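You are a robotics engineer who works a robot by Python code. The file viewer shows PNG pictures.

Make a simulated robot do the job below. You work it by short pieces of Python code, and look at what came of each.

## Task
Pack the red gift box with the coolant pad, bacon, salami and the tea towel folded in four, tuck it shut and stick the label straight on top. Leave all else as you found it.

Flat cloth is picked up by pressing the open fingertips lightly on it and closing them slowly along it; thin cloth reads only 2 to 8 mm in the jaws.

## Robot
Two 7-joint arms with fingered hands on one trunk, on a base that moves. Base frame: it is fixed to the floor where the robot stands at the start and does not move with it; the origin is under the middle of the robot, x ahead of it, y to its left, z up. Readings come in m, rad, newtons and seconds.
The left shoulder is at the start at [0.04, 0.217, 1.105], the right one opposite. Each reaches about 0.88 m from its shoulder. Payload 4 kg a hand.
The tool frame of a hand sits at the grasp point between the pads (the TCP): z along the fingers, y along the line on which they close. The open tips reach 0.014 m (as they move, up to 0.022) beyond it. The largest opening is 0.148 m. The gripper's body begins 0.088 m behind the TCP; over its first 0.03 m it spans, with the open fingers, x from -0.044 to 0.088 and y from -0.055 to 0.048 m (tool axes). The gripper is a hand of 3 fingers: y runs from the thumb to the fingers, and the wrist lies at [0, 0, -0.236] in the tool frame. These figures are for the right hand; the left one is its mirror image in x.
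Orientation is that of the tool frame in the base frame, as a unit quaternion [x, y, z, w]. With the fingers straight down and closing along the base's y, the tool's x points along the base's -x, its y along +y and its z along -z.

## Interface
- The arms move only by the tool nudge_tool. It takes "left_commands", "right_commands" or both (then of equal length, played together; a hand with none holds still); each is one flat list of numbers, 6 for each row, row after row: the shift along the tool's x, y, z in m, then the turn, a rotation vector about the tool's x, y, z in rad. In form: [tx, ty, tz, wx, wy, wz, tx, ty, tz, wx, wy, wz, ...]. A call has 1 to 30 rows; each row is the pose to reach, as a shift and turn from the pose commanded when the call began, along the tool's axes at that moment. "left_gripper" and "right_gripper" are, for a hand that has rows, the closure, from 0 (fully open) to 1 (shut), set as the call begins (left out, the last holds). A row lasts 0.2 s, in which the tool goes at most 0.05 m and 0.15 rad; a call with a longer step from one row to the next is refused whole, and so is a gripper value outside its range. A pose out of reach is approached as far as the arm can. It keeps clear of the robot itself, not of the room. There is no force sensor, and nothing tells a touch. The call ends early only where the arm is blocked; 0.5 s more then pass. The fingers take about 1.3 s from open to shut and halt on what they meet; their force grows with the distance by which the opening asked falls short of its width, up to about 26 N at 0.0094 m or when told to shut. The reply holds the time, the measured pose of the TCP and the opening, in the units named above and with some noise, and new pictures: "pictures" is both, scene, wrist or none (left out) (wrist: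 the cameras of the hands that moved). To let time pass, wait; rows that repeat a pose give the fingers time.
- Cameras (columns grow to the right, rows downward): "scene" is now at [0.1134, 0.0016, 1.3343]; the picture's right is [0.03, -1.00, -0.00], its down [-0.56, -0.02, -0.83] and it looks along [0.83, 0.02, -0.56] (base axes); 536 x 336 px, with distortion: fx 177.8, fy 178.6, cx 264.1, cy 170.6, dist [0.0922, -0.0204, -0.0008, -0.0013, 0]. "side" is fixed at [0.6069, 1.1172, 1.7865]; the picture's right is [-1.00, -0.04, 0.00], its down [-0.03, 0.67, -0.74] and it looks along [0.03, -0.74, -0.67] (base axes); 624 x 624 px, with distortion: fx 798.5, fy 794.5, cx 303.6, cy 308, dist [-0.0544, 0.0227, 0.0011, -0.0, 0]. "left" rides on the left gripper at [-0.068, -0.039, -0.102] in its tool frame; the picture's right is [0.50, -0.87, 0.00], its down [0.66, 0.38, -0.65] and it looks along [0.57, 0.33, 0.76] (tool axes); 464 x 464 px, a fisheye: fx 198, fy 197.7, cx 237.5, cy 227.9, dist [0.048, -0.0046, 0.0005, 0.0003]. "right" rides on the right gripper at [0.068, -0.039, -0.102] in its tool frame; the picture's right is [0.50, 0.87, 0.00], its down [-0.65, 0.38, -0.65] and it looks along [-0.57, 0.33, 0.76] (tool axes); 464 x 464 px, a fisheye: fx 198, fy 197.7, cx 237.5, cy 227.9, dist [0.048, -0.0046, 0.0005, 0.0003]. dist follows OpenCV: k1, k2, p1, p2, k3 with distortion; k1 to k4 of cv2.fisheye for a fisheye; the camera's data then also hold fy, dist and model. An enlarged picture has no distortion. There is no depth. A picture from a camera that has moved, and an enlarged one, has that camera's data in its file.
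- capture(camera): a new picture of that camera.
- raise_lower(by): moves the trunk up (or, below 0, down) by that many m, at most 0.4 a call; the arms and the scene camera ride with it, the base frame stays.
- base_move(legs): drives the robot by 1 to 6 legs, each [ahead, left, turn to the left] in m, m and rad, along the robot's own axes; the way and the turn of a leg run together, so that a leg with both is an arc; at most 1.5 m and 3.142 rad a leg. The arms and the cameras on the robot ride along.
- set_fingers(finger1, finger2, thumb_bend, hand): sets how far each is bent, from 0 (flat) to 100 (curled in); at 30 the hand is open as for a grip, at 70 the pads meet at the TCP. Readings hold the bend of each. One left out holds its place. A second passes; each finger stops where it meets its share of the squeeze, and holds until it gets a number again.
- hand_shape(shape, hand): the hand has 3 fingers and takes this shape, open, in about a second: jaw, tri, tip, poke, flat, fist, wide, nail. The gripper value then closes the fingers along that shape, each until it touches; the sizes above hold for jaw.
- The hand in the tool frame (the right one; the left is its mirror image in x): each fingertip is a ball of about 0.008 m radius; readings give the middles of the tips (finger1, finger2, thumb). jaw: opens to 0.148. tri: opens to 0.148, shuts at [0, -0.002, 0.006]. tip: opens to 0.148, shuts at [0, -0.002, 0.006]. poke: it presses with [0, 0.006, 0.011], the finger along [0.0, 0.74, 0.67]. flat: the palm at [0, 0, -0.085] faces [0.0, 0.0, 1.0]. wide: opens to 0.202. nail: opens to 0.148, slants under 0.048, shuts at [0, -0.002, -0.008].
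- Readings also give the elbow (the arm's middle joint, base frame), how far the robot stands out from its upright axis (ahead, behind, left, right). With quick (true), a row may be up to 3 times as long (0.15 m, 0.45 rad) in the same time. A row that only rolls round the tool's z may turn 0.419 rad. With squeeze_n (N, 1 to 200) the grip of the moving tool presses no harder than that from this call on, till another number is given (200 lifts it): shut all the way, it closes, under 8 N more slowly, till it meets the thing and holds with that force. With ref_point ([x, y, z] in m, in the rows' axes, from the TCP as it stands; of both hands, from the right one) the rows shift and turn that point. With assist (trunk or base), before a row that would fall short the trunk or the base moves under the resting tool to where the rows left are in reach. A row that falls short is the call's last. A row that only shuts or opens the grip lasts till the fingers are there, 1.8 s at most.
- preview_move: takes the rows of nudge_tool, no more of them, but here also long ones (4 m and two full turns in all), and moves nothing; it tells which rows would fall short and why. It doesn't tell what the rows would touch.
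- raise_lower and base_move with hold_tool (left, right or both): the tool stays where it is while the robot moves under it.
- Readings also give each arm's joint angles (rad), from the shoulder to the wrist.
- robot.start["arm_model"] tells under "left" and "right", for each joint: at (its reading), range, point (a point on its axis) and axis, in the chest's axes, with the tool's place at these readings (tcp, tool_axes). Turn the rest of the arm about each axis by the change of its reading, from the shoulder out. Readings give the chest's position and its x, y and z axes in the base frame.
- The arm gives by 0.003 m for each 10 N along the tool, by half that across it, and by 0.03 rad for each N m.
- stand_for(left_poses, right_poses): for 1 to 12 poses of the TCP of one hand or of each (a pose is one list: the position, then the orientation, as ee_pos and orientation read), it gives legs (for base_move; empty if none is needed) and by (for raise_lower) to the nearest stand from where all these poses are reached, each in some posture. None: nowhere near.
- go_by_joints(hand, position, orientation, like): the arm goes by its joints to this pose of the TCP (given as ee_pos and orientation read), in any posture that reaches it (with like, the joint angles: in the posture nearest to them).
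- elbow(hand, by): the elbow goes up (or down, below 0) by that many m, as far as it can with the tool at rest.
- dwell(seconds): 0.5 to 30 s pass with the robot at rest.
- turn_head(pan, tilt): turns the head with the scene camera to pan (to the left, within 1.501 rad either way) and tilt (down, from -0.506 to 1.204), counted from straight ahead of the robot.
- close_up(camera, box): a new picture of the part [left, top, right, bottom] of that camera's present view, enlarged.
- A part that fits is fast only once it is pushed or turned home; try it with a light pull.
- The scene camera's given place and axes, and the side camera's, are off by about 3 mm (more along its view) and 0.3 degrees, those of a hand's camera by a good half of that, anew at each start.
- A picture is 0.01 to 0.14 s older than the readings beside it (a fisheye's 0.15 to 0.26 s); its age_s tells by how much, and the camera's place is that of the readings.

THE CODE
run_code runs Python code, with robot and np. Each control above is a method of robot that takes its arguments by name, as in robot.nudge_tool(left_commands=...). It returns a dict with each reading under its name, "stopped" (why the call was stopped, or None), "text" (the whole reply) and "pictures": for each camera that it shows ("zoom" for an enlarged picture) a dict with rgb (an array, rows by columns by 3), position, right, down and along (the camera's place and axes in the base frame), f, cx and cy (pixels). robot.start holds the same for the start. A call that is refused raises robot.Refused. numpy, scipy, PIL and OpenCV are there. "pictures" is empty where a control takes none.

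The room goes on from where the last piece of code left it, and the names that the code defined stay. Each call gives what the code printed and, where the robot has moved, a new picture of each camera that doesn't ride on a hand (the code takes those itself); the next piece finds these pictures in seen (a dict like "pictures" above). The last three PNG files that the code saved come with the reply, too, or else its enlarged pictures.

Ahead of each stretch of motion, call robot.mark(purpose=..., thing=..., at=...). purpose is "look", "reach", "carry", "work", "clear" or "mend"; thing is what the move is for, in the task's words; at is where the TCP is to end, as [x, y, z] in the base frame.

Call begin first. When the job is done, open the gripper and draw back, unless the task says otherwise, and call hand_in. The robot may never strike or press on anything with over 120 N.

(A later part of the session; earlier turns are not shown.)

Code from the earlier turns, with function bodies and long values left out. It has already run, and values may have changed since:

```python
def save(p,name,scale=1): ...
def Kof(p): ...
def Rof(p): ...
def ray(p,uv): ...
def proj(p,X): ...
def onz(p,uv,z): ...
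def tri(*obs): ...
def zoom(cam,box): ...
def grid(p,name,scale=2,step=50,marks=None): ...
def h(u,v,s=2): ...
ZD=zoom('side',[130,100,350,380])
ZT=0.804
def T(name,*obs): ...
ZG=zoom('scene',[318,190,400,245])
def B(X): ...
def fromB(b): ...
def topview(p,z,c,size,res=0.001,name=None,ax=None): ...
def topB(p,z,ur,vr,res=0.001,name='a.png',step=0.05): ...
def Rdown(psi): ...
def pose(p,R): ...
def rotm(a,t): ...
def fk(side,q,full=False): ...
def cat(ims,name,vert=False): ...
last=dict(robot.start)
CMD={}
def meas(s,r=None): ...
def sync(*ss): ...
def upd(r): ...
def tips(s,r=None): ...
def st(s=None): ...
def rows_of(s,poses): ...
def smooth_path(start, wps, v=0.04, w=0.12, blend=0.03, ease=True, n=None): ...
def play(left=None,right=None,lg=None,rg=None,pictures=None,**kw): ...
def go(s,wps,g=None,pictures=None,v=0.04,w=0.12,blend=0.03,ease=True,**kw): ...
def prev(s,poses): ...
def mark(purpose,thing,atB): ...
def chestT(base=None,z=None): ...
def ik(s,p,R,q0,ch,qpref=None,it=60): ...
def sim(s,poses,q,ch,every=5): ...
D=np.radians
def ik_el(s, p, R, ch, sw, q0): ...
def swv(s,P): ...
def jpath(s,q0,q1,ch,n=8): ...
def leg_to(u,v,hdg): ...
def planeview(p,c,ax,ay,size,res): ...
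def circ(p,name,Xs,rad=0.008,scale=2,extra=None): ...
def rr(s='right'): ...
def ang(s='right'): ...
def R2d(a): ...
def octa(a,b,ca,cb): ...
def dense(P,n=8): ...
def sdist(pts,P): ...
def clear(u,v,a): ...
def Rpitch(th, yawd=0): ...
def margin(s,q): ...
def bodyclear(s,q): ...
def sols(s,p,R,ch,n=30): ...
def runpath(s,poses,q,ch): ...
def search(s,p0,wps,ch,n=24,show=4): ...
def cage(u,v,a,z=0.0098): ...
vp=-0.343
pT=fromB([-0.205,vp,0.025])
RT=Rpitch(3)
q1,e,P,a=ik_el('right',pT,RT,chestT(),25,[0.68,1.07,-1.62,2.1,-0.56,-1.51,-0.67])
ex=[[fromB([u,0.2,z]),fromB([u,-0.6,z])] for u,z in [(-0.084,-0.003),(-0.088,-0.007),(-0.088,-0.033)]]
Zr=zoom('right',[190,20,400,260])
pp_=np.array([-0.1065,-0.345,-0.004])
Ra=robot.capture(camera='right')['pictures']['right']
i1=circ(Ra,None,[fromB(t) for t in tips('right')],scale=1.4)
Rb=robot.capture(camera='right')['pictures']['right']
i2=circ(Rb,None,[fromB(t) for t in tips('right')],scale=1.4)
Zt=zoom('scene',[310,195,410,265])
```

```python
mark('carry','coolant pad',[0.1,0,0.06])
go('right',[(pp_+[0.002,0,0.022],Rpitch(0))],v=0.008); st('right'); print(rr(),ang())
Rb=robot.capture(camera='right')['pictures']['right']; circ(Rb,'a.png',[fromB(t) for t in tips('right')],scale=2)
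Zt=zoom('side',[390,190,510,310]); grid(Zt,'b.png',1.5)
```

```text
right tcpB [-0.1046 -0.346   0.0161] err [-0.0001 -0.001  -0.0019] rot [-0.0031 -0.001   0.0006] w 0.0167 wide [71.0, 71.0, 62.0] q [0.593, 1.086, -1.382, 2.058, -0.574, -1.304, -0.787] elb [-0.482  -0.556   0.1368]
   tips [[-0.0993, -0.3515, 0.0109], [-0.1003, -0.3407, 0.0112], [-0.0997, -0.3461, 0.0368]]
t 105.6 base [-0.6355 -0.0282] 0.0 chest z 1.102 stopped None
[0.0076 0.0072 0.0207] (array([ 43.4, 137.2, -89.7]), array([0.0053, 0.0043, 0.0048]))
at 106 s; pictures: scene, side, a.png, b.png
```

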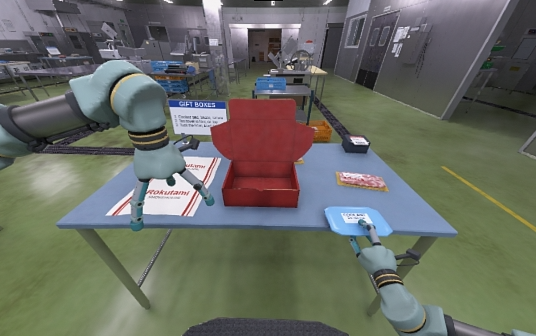

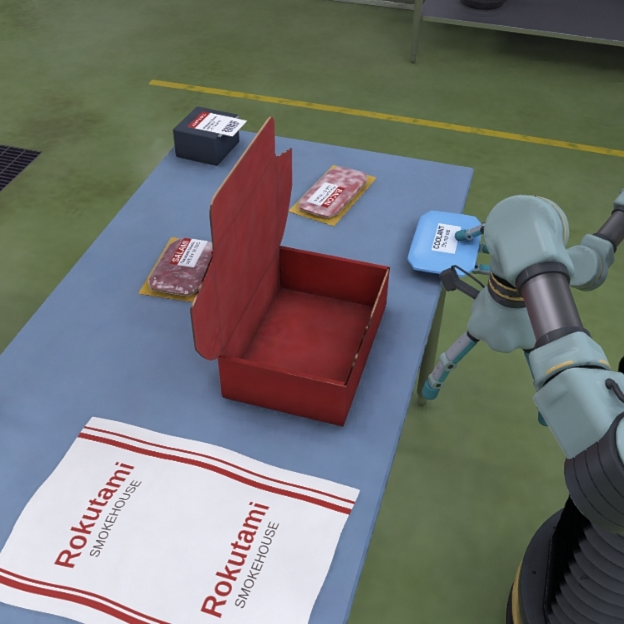

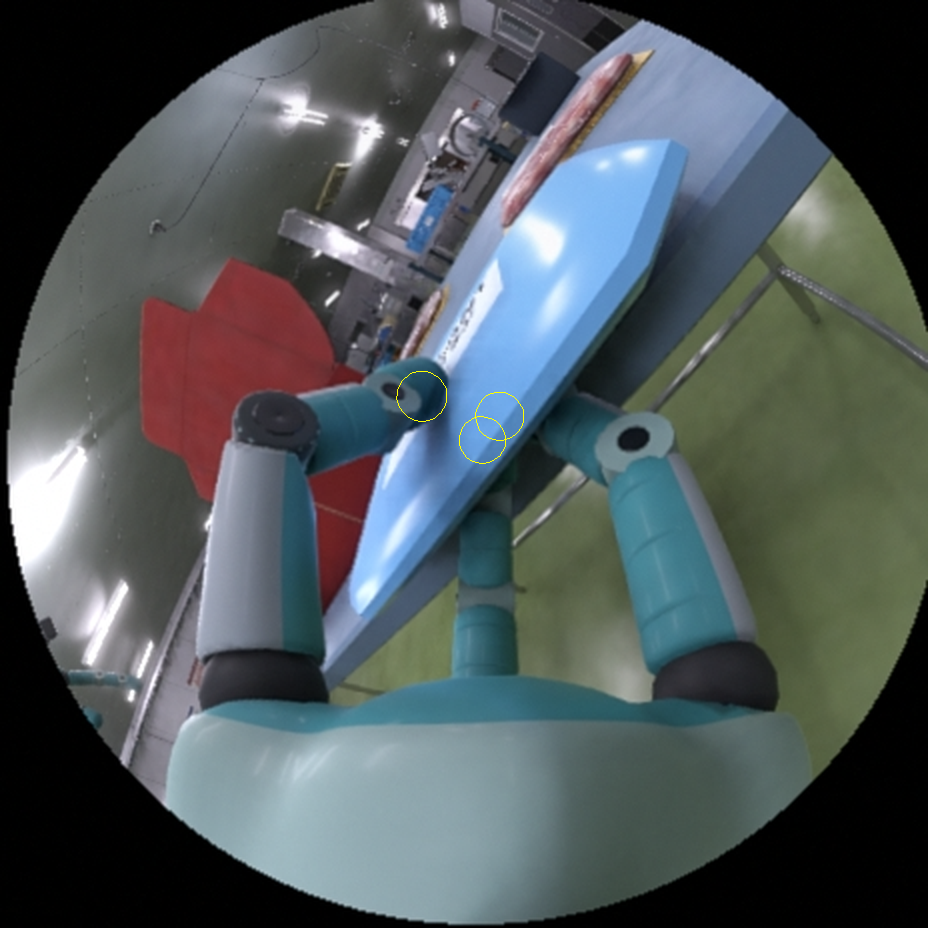

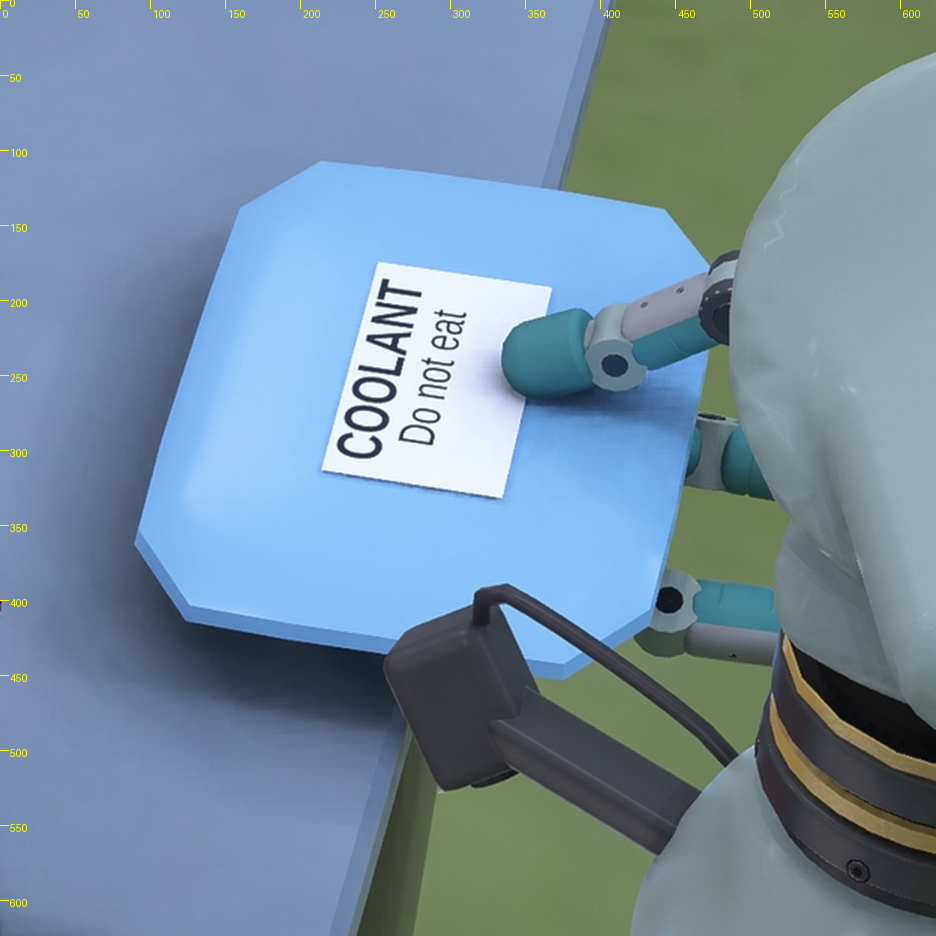

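```python
def padpose(uF,zF,th,v=0.0):
    a=np.array([np.cos(D(th)),0,-np.sin(D(th))]); d=np.array([-np.sin(D(th)),0,-np.cos(D(th))])
    return np.array([uF,v,zF])-0.091*a+0.008*d,Rpitch(th)
pp=smooth_path(CMD['right'],[([-0.085,-0.34,0.085],Rpitch(0)),([-0.02,-0.22,0.165],Rpitch(12)),([0.06,-0.03,0.165],Rpitch(34)),padpose(0.165,0.075,46)],v=0.035,w=0.08,blend=0.05)
pe=smooth_path(pp[-1],[padpose(0.172,0.004,46),([0.098,0,0.052],Rpitch(58)),([0.07,0,0.17],Rpitch(70))])
sim('right',pp+pe,last['right_joint angles'],chestT(),4); prev('right',pp+pe)
```

```text
0 [-0.101 -0.344  0.029] [ 0.62  1.09 -1.38  2.07 -0.55 -1.29 -0.81] err 0.000 elb [-0.48 -0.55  0.14]
4 [-0.059 -0.292  0.117] [ 0.87  1.01 -1.3   2.23 -0.02 -1.39 -1.17] err 0.000 elb [-0.43 -0.54  0.16]
8 [-0.007 -0.188  0.165] [ 1.11  0.66 -1.21  2.12  0.57 -1.72 -1.33] err 0.000 elb [-0.32 -0.45  0.17]
12 [ 0.044 -0.069  0.165] [ 1.26  0.28 -1.18  1.72  0.89 -1.86 -1.38] err 0.000 elb [-0.25 -0.32  0.2 ]
16 [ 0.092 -0.004  0.139] [ 1.37  0.02 -1.16  1.16  1.06 -1.7  -1.62] err 0.000 elb [-0.24 -0.22  0.24]
20 [ 0.102 -0.     0.066] [ 1.3  -0.03 -1.21  1.    0.98 -1.52 -1.71] err 0.000 elb [-0.24 -0.21  0.21]
24 [ 0.079 -0.     0.131] [ 1.51 -0.17 -1.04  0.62  1.38 -1.81 -1.89] err 0.000 elb [-0.24 -0.16  0.29]
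26 [0.07 0.   0.17] [ 1.62 -0.24 -0.99  0.43  1.46 -1.88 -1.96] err 0.000 elb [-0.25 -0.13  0.33]
every row is in reach
right fingertips at the last pose, as now bent (base frame): [[0.606, 0.142, 0.968], [0.608, 0.152, 0.969], [0.631, 0.14, 0.976]]
at 106 s; pictures: scene, side
```

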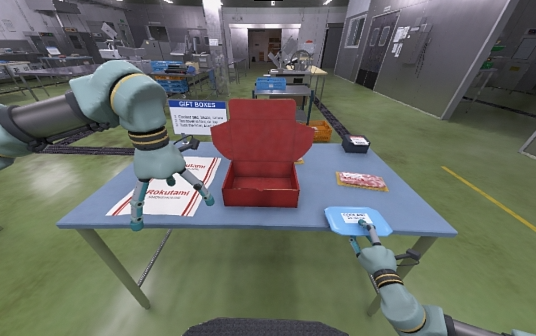

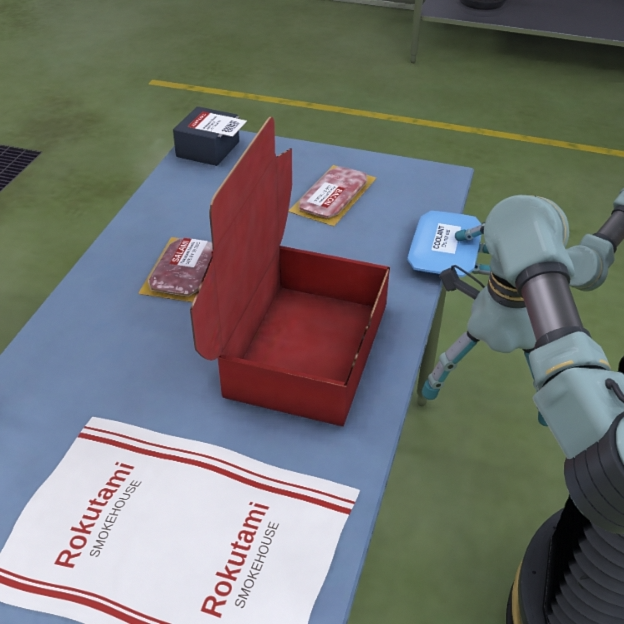

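```python
r=play(right=pp,pictures='wrist'); st('right'); print(rr())
Ra=r['pictures']['right']
def boxlines(dz=-0.004):
    t=[fromB([u,v,0.094+dz]) for u,v in [(0,0.148),(0.204,0.148),(0.204,-0.148),(0,-0.148),(0,0.148)]]
    f=[fromB([u,v,0.003+dz]) for u,v in [(0.003,0.138),(0.201,0.138),(0.201,-0.138),(0.003,-0.138),(0.003,0.138)]]
    return [t,f]
def padlines():
    p,R=meas('right'); o=octa(0.097,0.062,0.027,0.018); L=[p+R@np.array([x,-0.010,0.029+y]) for x,y in o]; return [L+L[:1]]
circ(Ra,'a.png',[],extra=boxlines()+padlines())
Zt=zoom('scene',[205,140,325,230]); circ(Zt,'b.png',[],extra=boxlines(0)+padlines())
```

```text
right tcpB [0.0967 0.0006 0.1341] err [ 0.0007  0.0006 -0.0008] rot [ 0.0009 -0.0001  0.0014] w 0.0166 wide [71.0, 71.0, 62.0] q [1.384, -0.003, -1.162, 1.119, 1.079, -1.7, -1.635] elb [-0.2386 -0.2174  0.2418]
   tips [[0.0967, -0.0049, 0.1267], [0.0962, 0.0059, 0.1276], [0.115, 0.0004, 0.145]]
t 110.0 base [-0.6355 -0.0282] 0.0 chest z 1.1009 stopped None
[0.0076 0.0072 0.0207]
at 110 s; pictures: scene, side, a.png, b.png
```

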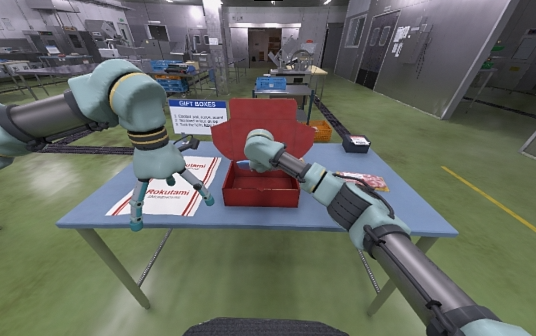

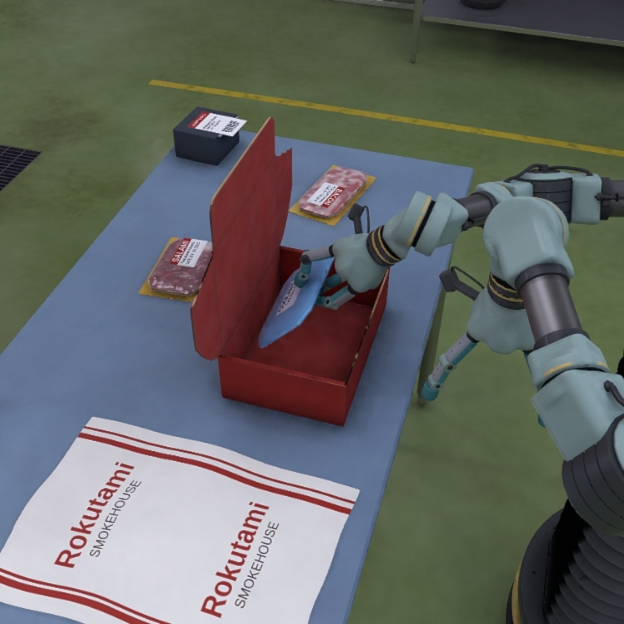

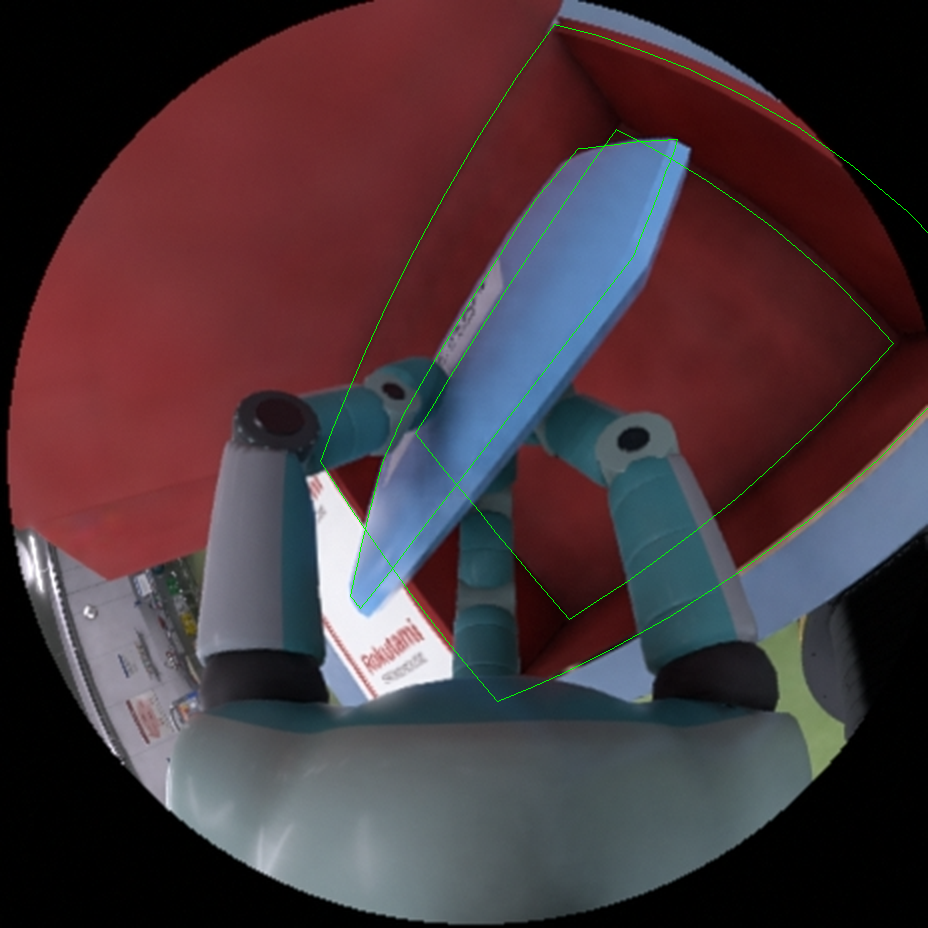

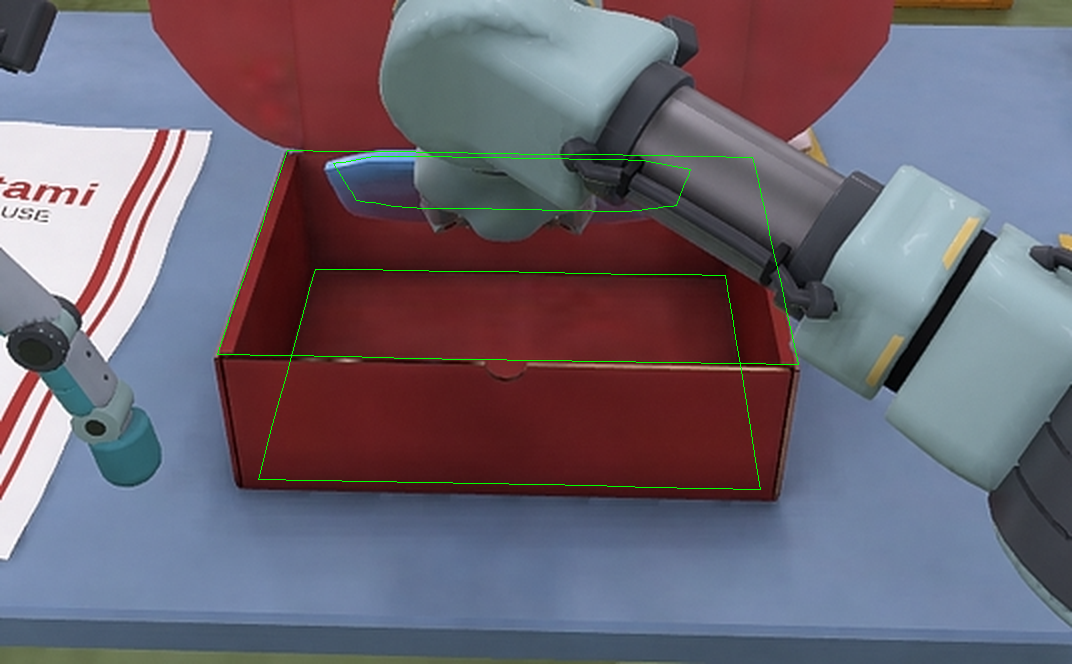

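```python
mark('carry','coolant pad',[0.1,0,0.052])
go('right',[padpose(0.173,0.005,46.5)],v=0.02); st('right')
e=meas('right')[0]-CMD['right'][0]
if np.abs(e).max()<0.003:
    # pad's near edge sinks on the two fingers as they open
    play(right=smooth_path(CMD['right'],[([0.102,0,0.057],Rpitch(52))],n=4),rg=0.5); st('right')
    Ra=robot.capture(camera='right')['pictures']['right']; i1=circ(Ra,None,[],extra=boxlines(),scale=1.4)
    Zt=zoom('side',[210,220,400,410]); cat([i1,Zt['rgb']],'a.png')
```

```text
right tcpB [0.1068 0.0005 0.0659] err [0.0022 0.0005 0.0004] rot [ 0.0012  0.0023 -0.003 ] w 0.0166 wide [71.0, 71.0, 62.0] q [1.299, -0.019, -1.218, 1.028, 0.958, -1.527, -1.689] elb [-0.2426 -0.209   0.208 ]
   tips [[0.1067, -0.005, 0.0585], [0.1062, 0.0058, 0.0594], [0.1251, 0.0005, 0.0767]]
t 111.6 base [-0.6355 -0.0282] 0.0 chest z 1.1009 stopped None
right tcpB [0.1025 0.0014 0.0568] err [ 0.0005  0.0014 -0.0002] rot [ 0.004   0.0011 -0.0024] w 0.1031 wide [33.0, 33.0, 42.0] q [1.316, -0.052, -1.187, 0.927, 1.052, -1.543, -1.763] elb [-0.2401 -0.1954  0.2187]
   tips [[0.0734, -0.0651, 0.035], [0.0729, 0.0689, 0.0345], [0.1554, 0.0021, 0.0915]]
t 113.0 base [-0.6355 -0.0282] 0.0 chest z 1.1009 stopped None
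at 113 s; pictures: scene, side, a.png
```

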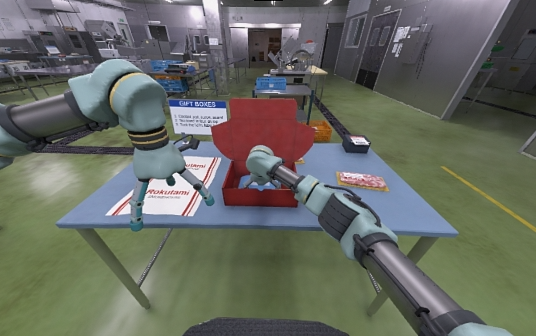

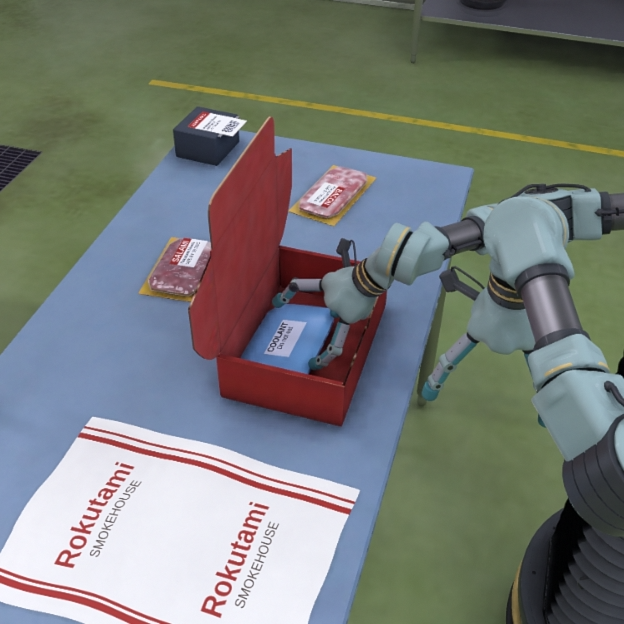

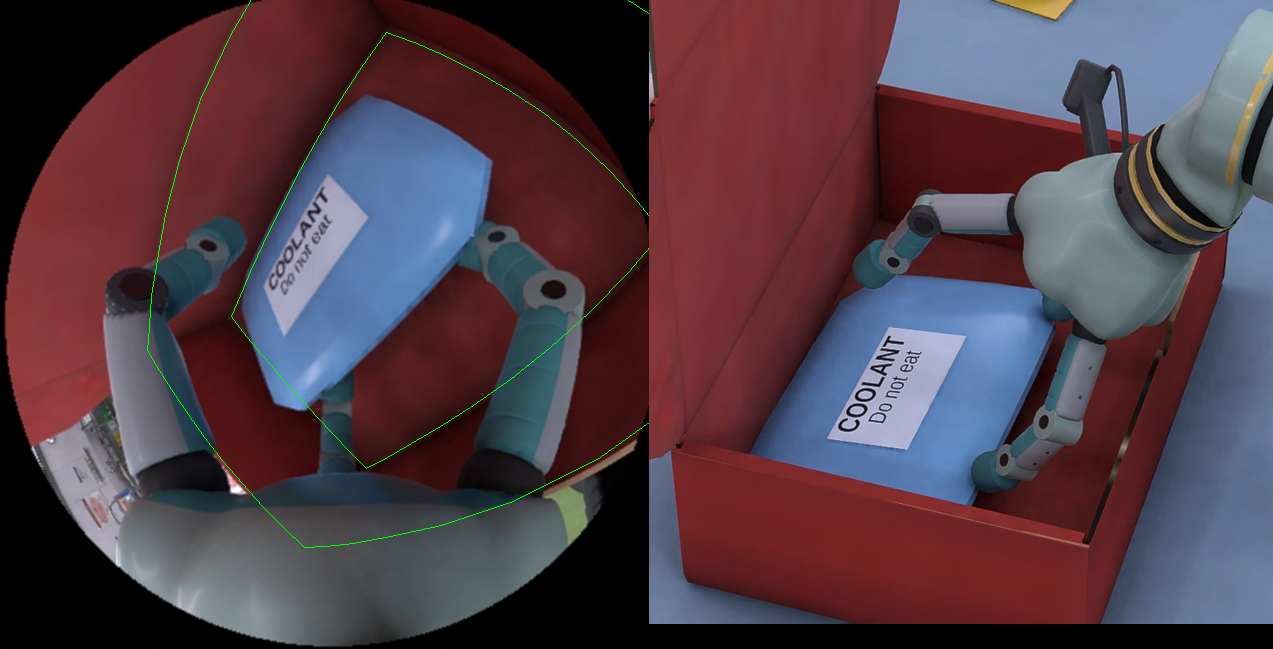

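```python
mark('clear','coolant pad',[0.075,0,0.17])
play(right=smooth_path(CMD['right'],[([0.089,0,0.048],Rpitch(60))],n=4),rg=0.1); st('right')
Ra=robot.capture(camera='right')['pictures']['right']; i1=circ(Ra,None,[],extra=boxlines(),scale=1.4)
Zt=zoom('side',[210,220,400,410]); cat([i1,Zt['rgb']],'a.png')
```

```text
right tcpB [0.0893 0.0012 0.0478] err [ 0.0003  0.0012 -0.0002] rot [ 0.0014 -0.0019  0.0003] w 0.1813 wide [15.0, 15.0, 11.0] q [1.337, -0.093, -1.14, 0.82, 1.185, -1.625, -1.826] elb [-0.2418 -0.1855  0.2261]
   tips [[0.0438, -0.0845, 0.027], [0.0439, 0.087, 0.0275], [0.1726, 0.0009, 0.101]]
t 114.3 base [-0.6355 -0.0282] 0.0 chest z 1.1009 stopped None
at 114 s; pictures: scene, side, a.png
```

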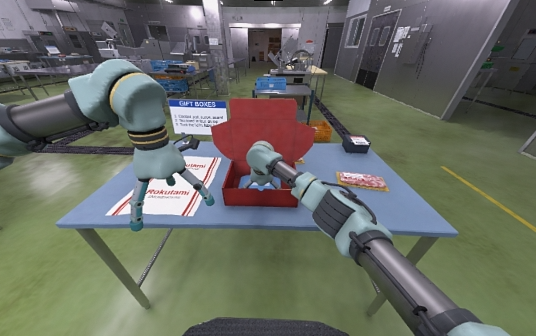

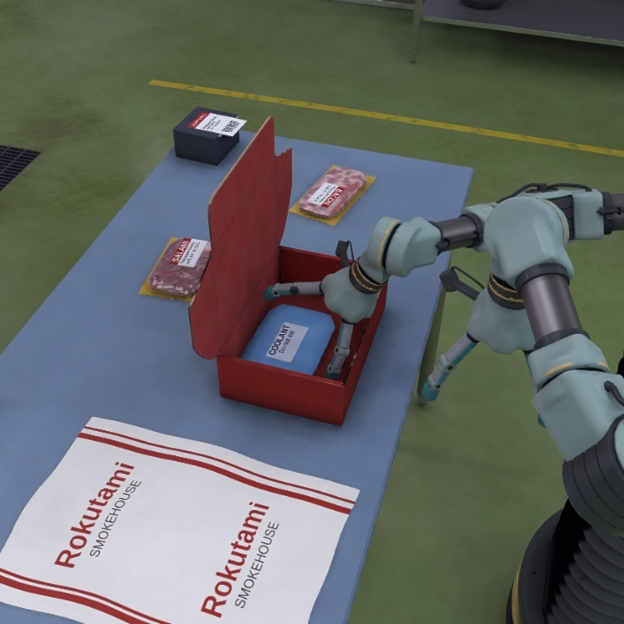

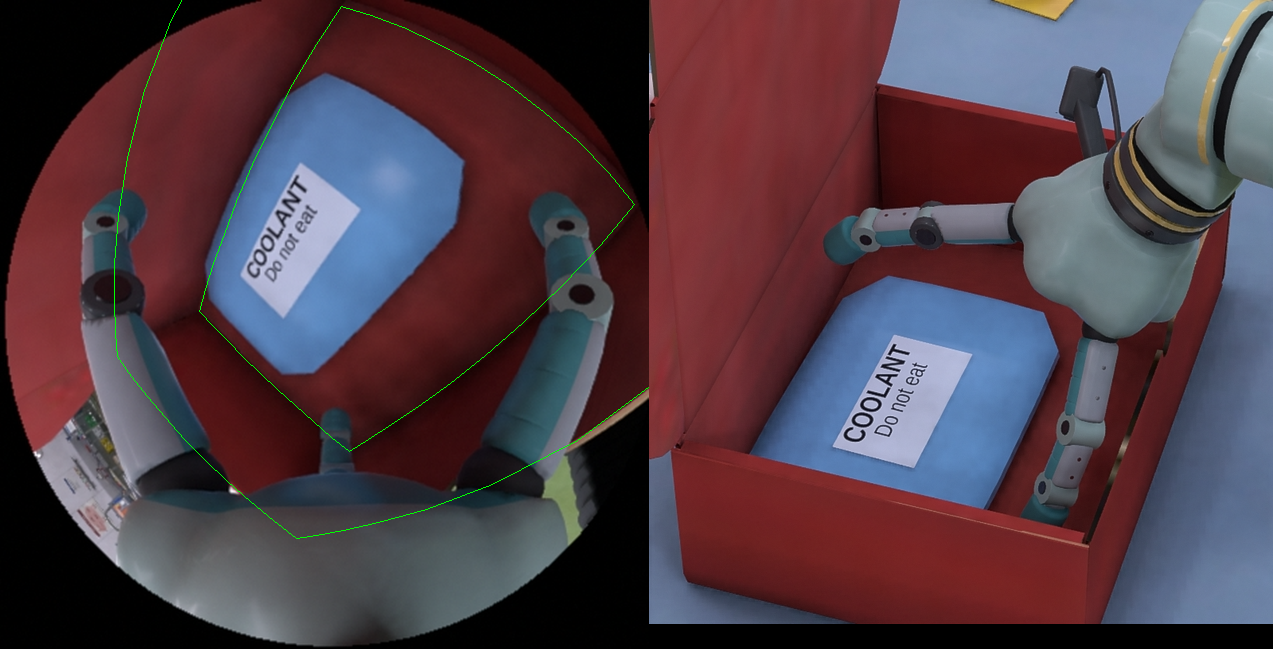

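```python
print('pad in box',np.array([B(onz(Ra,h(*uv,1.4),ZT+0.014)) for uv in [(301,163),(360,210),(285,318),(240,275)]]).mean(0))
for nm,a,b in [('bacon near-right side corner',(876,484),(1186,329)),('bacon near right',(775,480),(1187,363)),('bacon near left',(295,317),(1058,500)),('bacon left near',(215,258),(1013,516))]:
    X=T(nm,(ZG,a),(ZD,b)); print('    ',B(X))
pr=smooth_path(CMD['right'],[([0.085,0,0.13],Rpitch(60)),([0.02,-0.12,0.17],Rpitch(75)),([-0.03,-0.30,0.16],Rdown(D(170)))],v=0.04)
pl=smooth_path(CMD['left'],[([-0.33,0.42,0.2],Rdown(D(130)))],n=len(pr))
sim('right',pr,last['right_joint angles'],chestT(),4); sim('left',pl,last['left_joint angles'],chestT(),20)
prev('right',pr)
```

```text
pad in box [0.1359 0.0081 0.014 ]
bacon near-right side corner [ 0.532  -0.4079  0.8171] [0.0026, 0.0026]
     [ 0.1363 -0.5553  0.0131]
bacon near right [ 0.5323 -0.3792  0.8164] [0.0017, 0.0017]
     [ 0.1292 -0.5275  0.0124]
bacon near left [ 0.5946 -0.2628  0.8126] [0.0025, 0.0025]
     [ 0.1597 -0.399   0.0086]
bacon left near [ 0.6156 -0.2431  0.8164] [0.0027, 0.0027]
     [ 0.1749 -0.3746  0.0124]
0 [0.088 0.    0.061] [ 1.36 -0.1  -1.13  0.79  1.2  -1.63 -1.84] err 0.000 elb [-0.24 -0.18  0.23]
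4 [ 0.054 -0.058  0.149] [ 1.45  0.05 -1.    1.02  1.56 -2.09 -1.66] err 0.000 elb [-0.23 -0.24  0.27]
8 [ 0.    -0.19   0.166] [ 1.5   0.34 -1.03  1.17  2.1  -2.44 -1.43] err 0.000 elb [-0.24 -0.34  0.29]
12 [-0.03 -0.3   0.16] [ 1.53  0.54 -1.11  1.13  2.36 -2.55 -1.41] err 0.000 elb [-0.27 -0.41  0.3 ]
0 [-0.208  0.207  0.223] [ 1.88  0.83 -1.45  1.93 -2.08  2.3  -1.23] err 0.000 elb [-0.34  0.44  0.38]
12 [-0.33  0.42  0.2 ] [ 2.04  1.51 -1.55  2.11 -2.33  2.58 -1.26] err 0.000 elb [-0.55  0.55  0.32]
every row is in reach
right fingertips at the last pose, as now bent (base frame): [[0.355, -0.176, 0.969], [0.427, -0.019, 0.969], [0.526, -0.16, 0.969]]
at 114 s; pictures: scene, side
```

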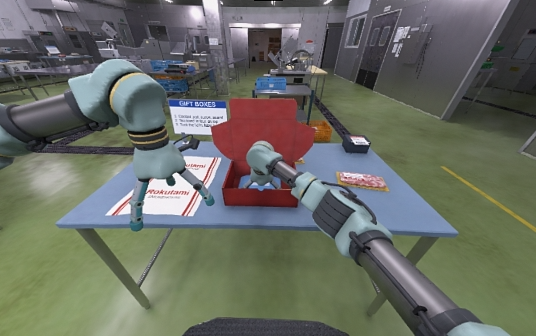

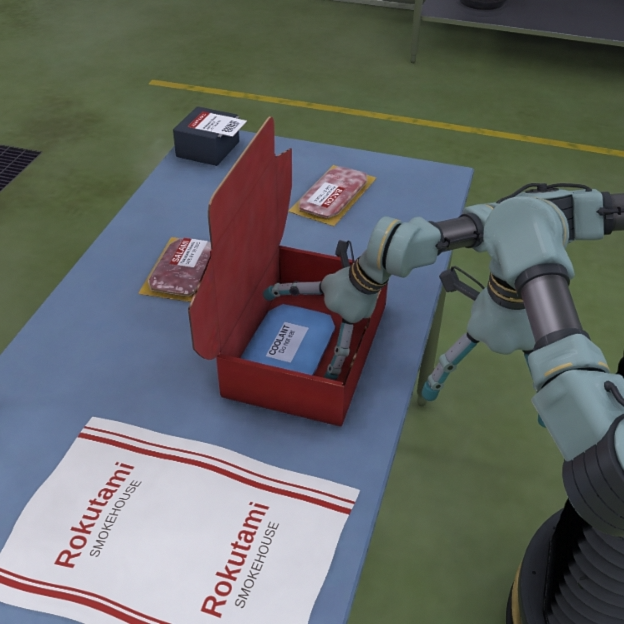

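```python
mark('reach','bacon',[0.176,-0.474,0.012])
pr=smooth_path(CMD['right'],[([0.085,0,0.135],Rpitch(60)),([0.02,-0.14,0.17],Rpitch(75)),([-0.04,-0.38,0.12],Rdown(D(168.5)))],v=0.04)
pl=smooth_path(CMD['left'],[([-0.33,0.42,0.2],Rdown(D(130)))],n=len(pr))
play(left=pl,right=pr); st()
r=upd(robot.base_move(legs=[leg_to(-0.42,-0.12,0)])); sync(); st()
Ra=robot.capture(camera='right')['pictures']['right']; grid(Ra,'a.png')
topB(Ra,0.009,(0.08,0.30),(-0.62,-0.33),0.0004,'b.png',0.02);
```

```text
left tcpB [-0.3304  0.4197  0.2017] err [-0.0004 -0.0003  0.0017] rot [ 0.0039  0.0009 -0.0021] w 0.148 jaw [30.0, 30.0, 30.0] q [2.033, 1.522, -1.534, 2.117, -2.344, 2.604, -1.279] elb [-0.5508  0.5493  0.3204]
   tips [[-0.3027, 0.4965, 0.1954], [-0.4113, 0.4061, 0.1957], [-0.2772, 0.357, 0.1957]]
right tcpB [-0.0404 -0.3796  0.1186] err [-0.0004  0.0004 -0.0014] rot [-0.0021  0.0034 -0.0031] w 0.1813 wide [15.0, 15.0, 11.0] q [1.45, 0.688, -1.089, 1.159, 2.246, -2.438, -1.606] elb [-0.3006 -0.4558  0.2728]
   tips [[-0.106, -0.4538, 0.124], [-0.072, -0.2857, 0.1234], [0.0564, -0.3992, 0.1227]]
t 118.5 base [-0.6355 -0.0282] 0.0 chest z 1.1002 stopped None
left tcpB [-0.1162  0.3289  0.201 ] err [0. 0. 0.] rot [0. 0. 0.] w 0.148 jaw [30.0, 30.0, 30.0] q [2.035, 1.522, -1.532, 2.119, -2.346, 2.608, -1.281] elb [-0.3366  0.4601  0.3204]
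   tips [[-0.0881, 0.4056, 0.1948], [-0.1972, 0.3158, 0.1948], [-0.0634, 0.2659, 0.1951]]
right tcpB [ 0.1735 -0.471   0.12  ] err [0. 0. 0.] rot [0. 0. 0.] w 0.1813 wide [15.0, 15.0, 11.0] q [1.45, 0.688, -1.091, 1.161, 2.248, -2.436, -1.602] elb [-0.0884 -0.5484  0.2765]
   tips [[0.1075, -0.5449, 0.1254], [0.1422, -0.377, 0.1248], [0.2701, -0.4911, 0.1241]]
t 121.1 base [-0.4218 -0.1161] -0.5 chest z 1.0998 stopped None
at 121 s; pictures: scene, side, a.png, b.png
```

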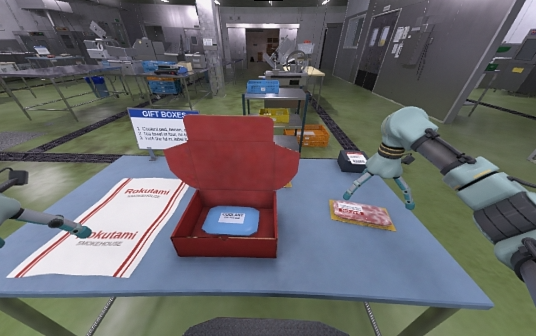

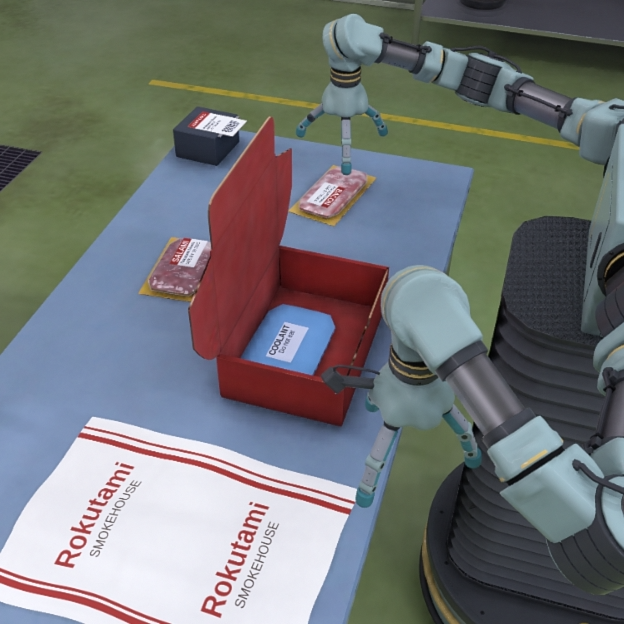

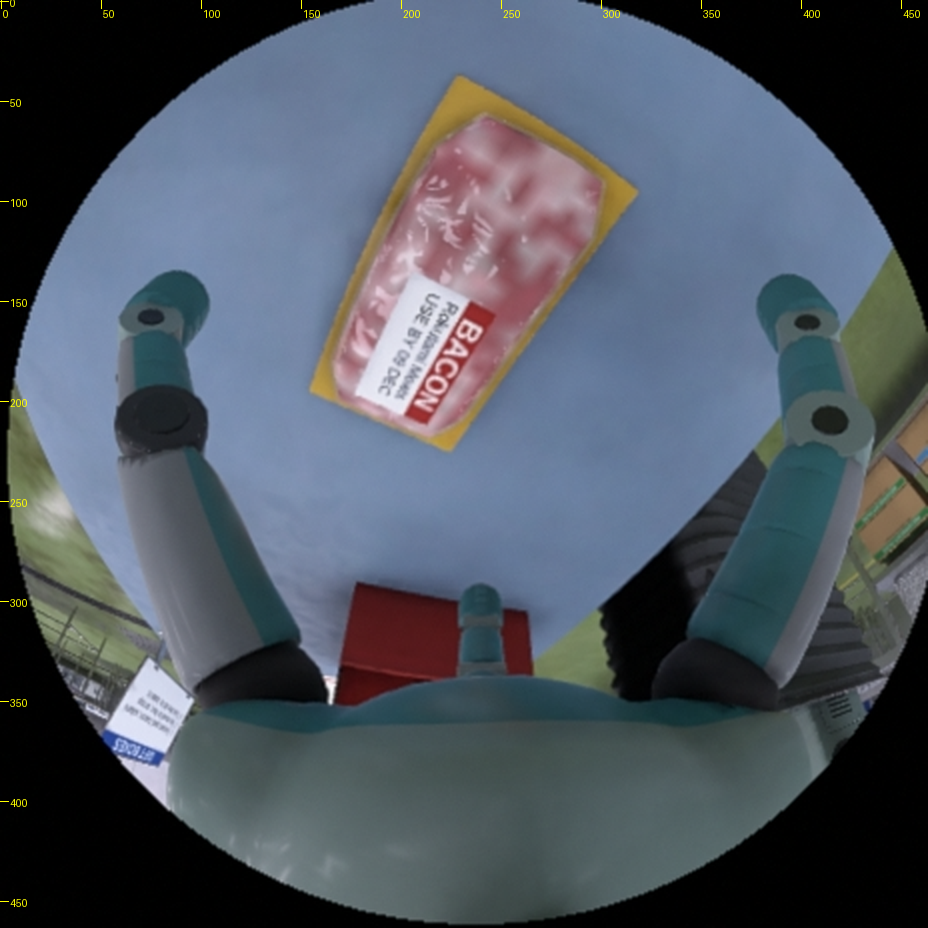

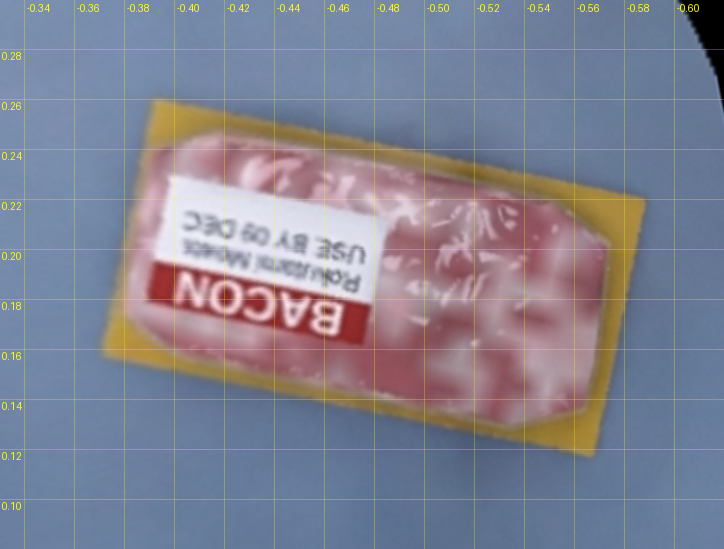

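```python
psi=168.7; yb=np.array([np.cos(D(psi)),np.sin(D(psi)),0]); pb=np.array([0.188,-0.477,0])+0.013*yb; Rb_=Rdown(D(psi))
mark('reach','bacon',pb+[0,0,0.011])
go('right',[(pb+[0,0,0.009],Rb_)],g=0.26,v=0.025); st('right'); print(rr(),ang())
Ra=robot.capture(camera='right')['pictures']['right']; circ(Ra,'a.png',[fromB(t) for t in tips('right')],scale=2)
Zs=zoom('side',[280,140,390,250]); circ(Zs,'b.png',[fromB(t) for t in tips('right')],scale=1.5)
```

```text
right tcpB [ 0.1745 -0.4741  0.0095] err [-0.0008  0.0003  0.0005] rot [-0.0004  0.0045  0.0049] w 0.1491 wide [28.0, 28.0, 29.0] q [1.203, 0.665, -0.972, 1.15, 1.93, -2.208, -1.81] elb [-0.0934 -0.543   0.2058]
   tips [[0.1181, -0.5354, 0.0046], [0.1474, -0.3953, 0.0038], [0.2574, -0.4908, 0.0047]]
t 123.0 base [-0.4219 -0.116 ] -0.5 chest z 1.0998 stopped None
[0.0832 0.0834 0.0846] (array([ 31. , 149.4, -90.2]), array([0.0052, 0.0054, 0.0048]))
at 123 s; pictures: scene, side, a.png, b.png
```

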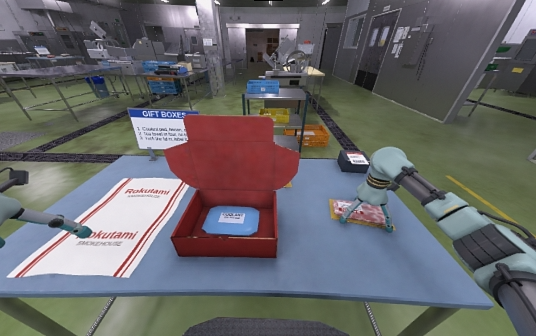

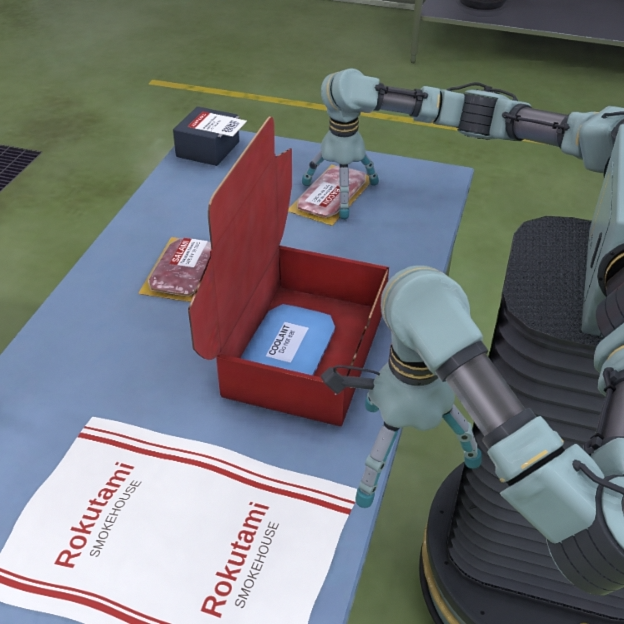

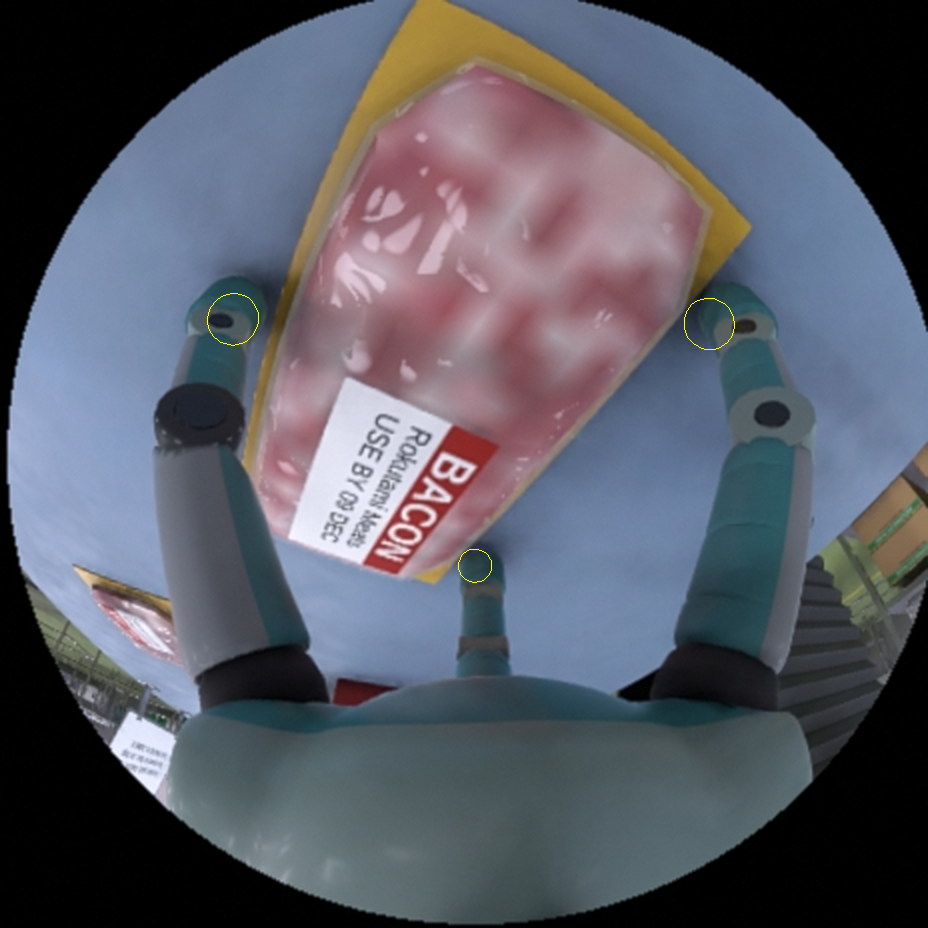

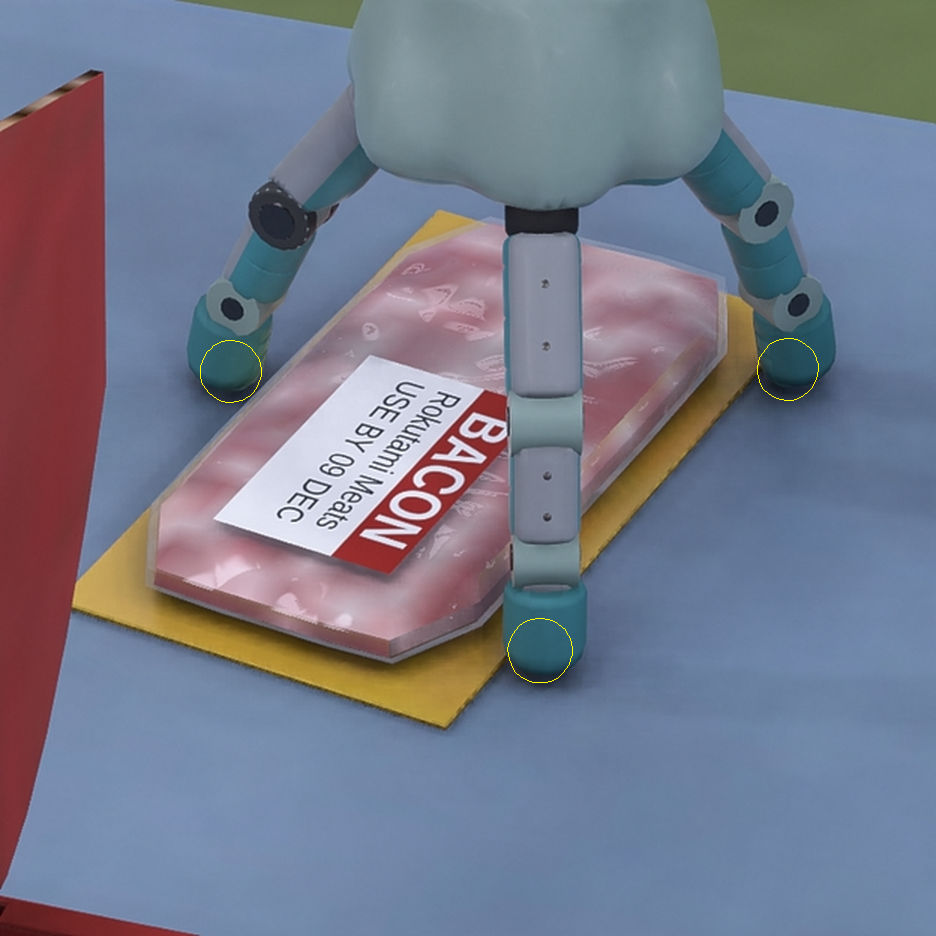

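```python
play(right=[(fromB(pb+[0,0,0.0112]),Rb_)]); st('right')
play(right=[CMD['right']],rg=1.0); st('right'); print(rr(),ang())
Ra=robot.capture(camera='right')['pictures']['right']; circ(Ra,'a.png',[fromB(t) for t in tips('right')],scale=2)
Zs=zoom('side',[280,140,390,250]); circ(Zs,'b.png',[fromB(t) for t in tips('right')],scale=1.5)
```

```text
right tcpB [ 0.1746 -0.4743  0.01  ] err [-0.0006  0.0001 -0.0012] rot [-0.0038  0.0023  0.0049] w 0.1479 wide [29.0, 29.0, 27.0] q [1.204, 0.665, -0.974, 1.15, 1.936, -2.21, -1.81] elb [-0.0984 -0.5441  0.2021]
   tips [[0.1193, -0.5362, 0.006], [0.1477, -0.3956, 0.0057], [0.256, -0.4914, 0.005]]
t 123.8 base [-0.4219 -0.116 ] -0.4 chest z 1.0997 stopped None
right tcpB [ 0.1747 -0.4746  0.0098] err [-0.0005 -0.0001 -0.0014] rot [-0.0021  0.0034  0.0021] w 0.1448 wide [28.0, 32.0, 30.0] q [1.204, 0.667, -0.974, 1.152, 1.934, -2.21, -1.808] elb [-0.0984 -0.5441  0.2021]
   tips [[0.1195, -0.5378, 0.004], [0.1482, -0.4011, 0.0044], [0.2573, -0.4913, 0.004]]
t 124.6 base [-0.4219 -0.116 ] -0.5 chest z 1.0997 stopped None
[0.0839 0.0781 0.0843] (array([ 29.7, 148.8, -90. ]), array([0.0061, 0.0053, 0.0056]))
at 125 s; pictures: scene, side, a.png, b.png
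```

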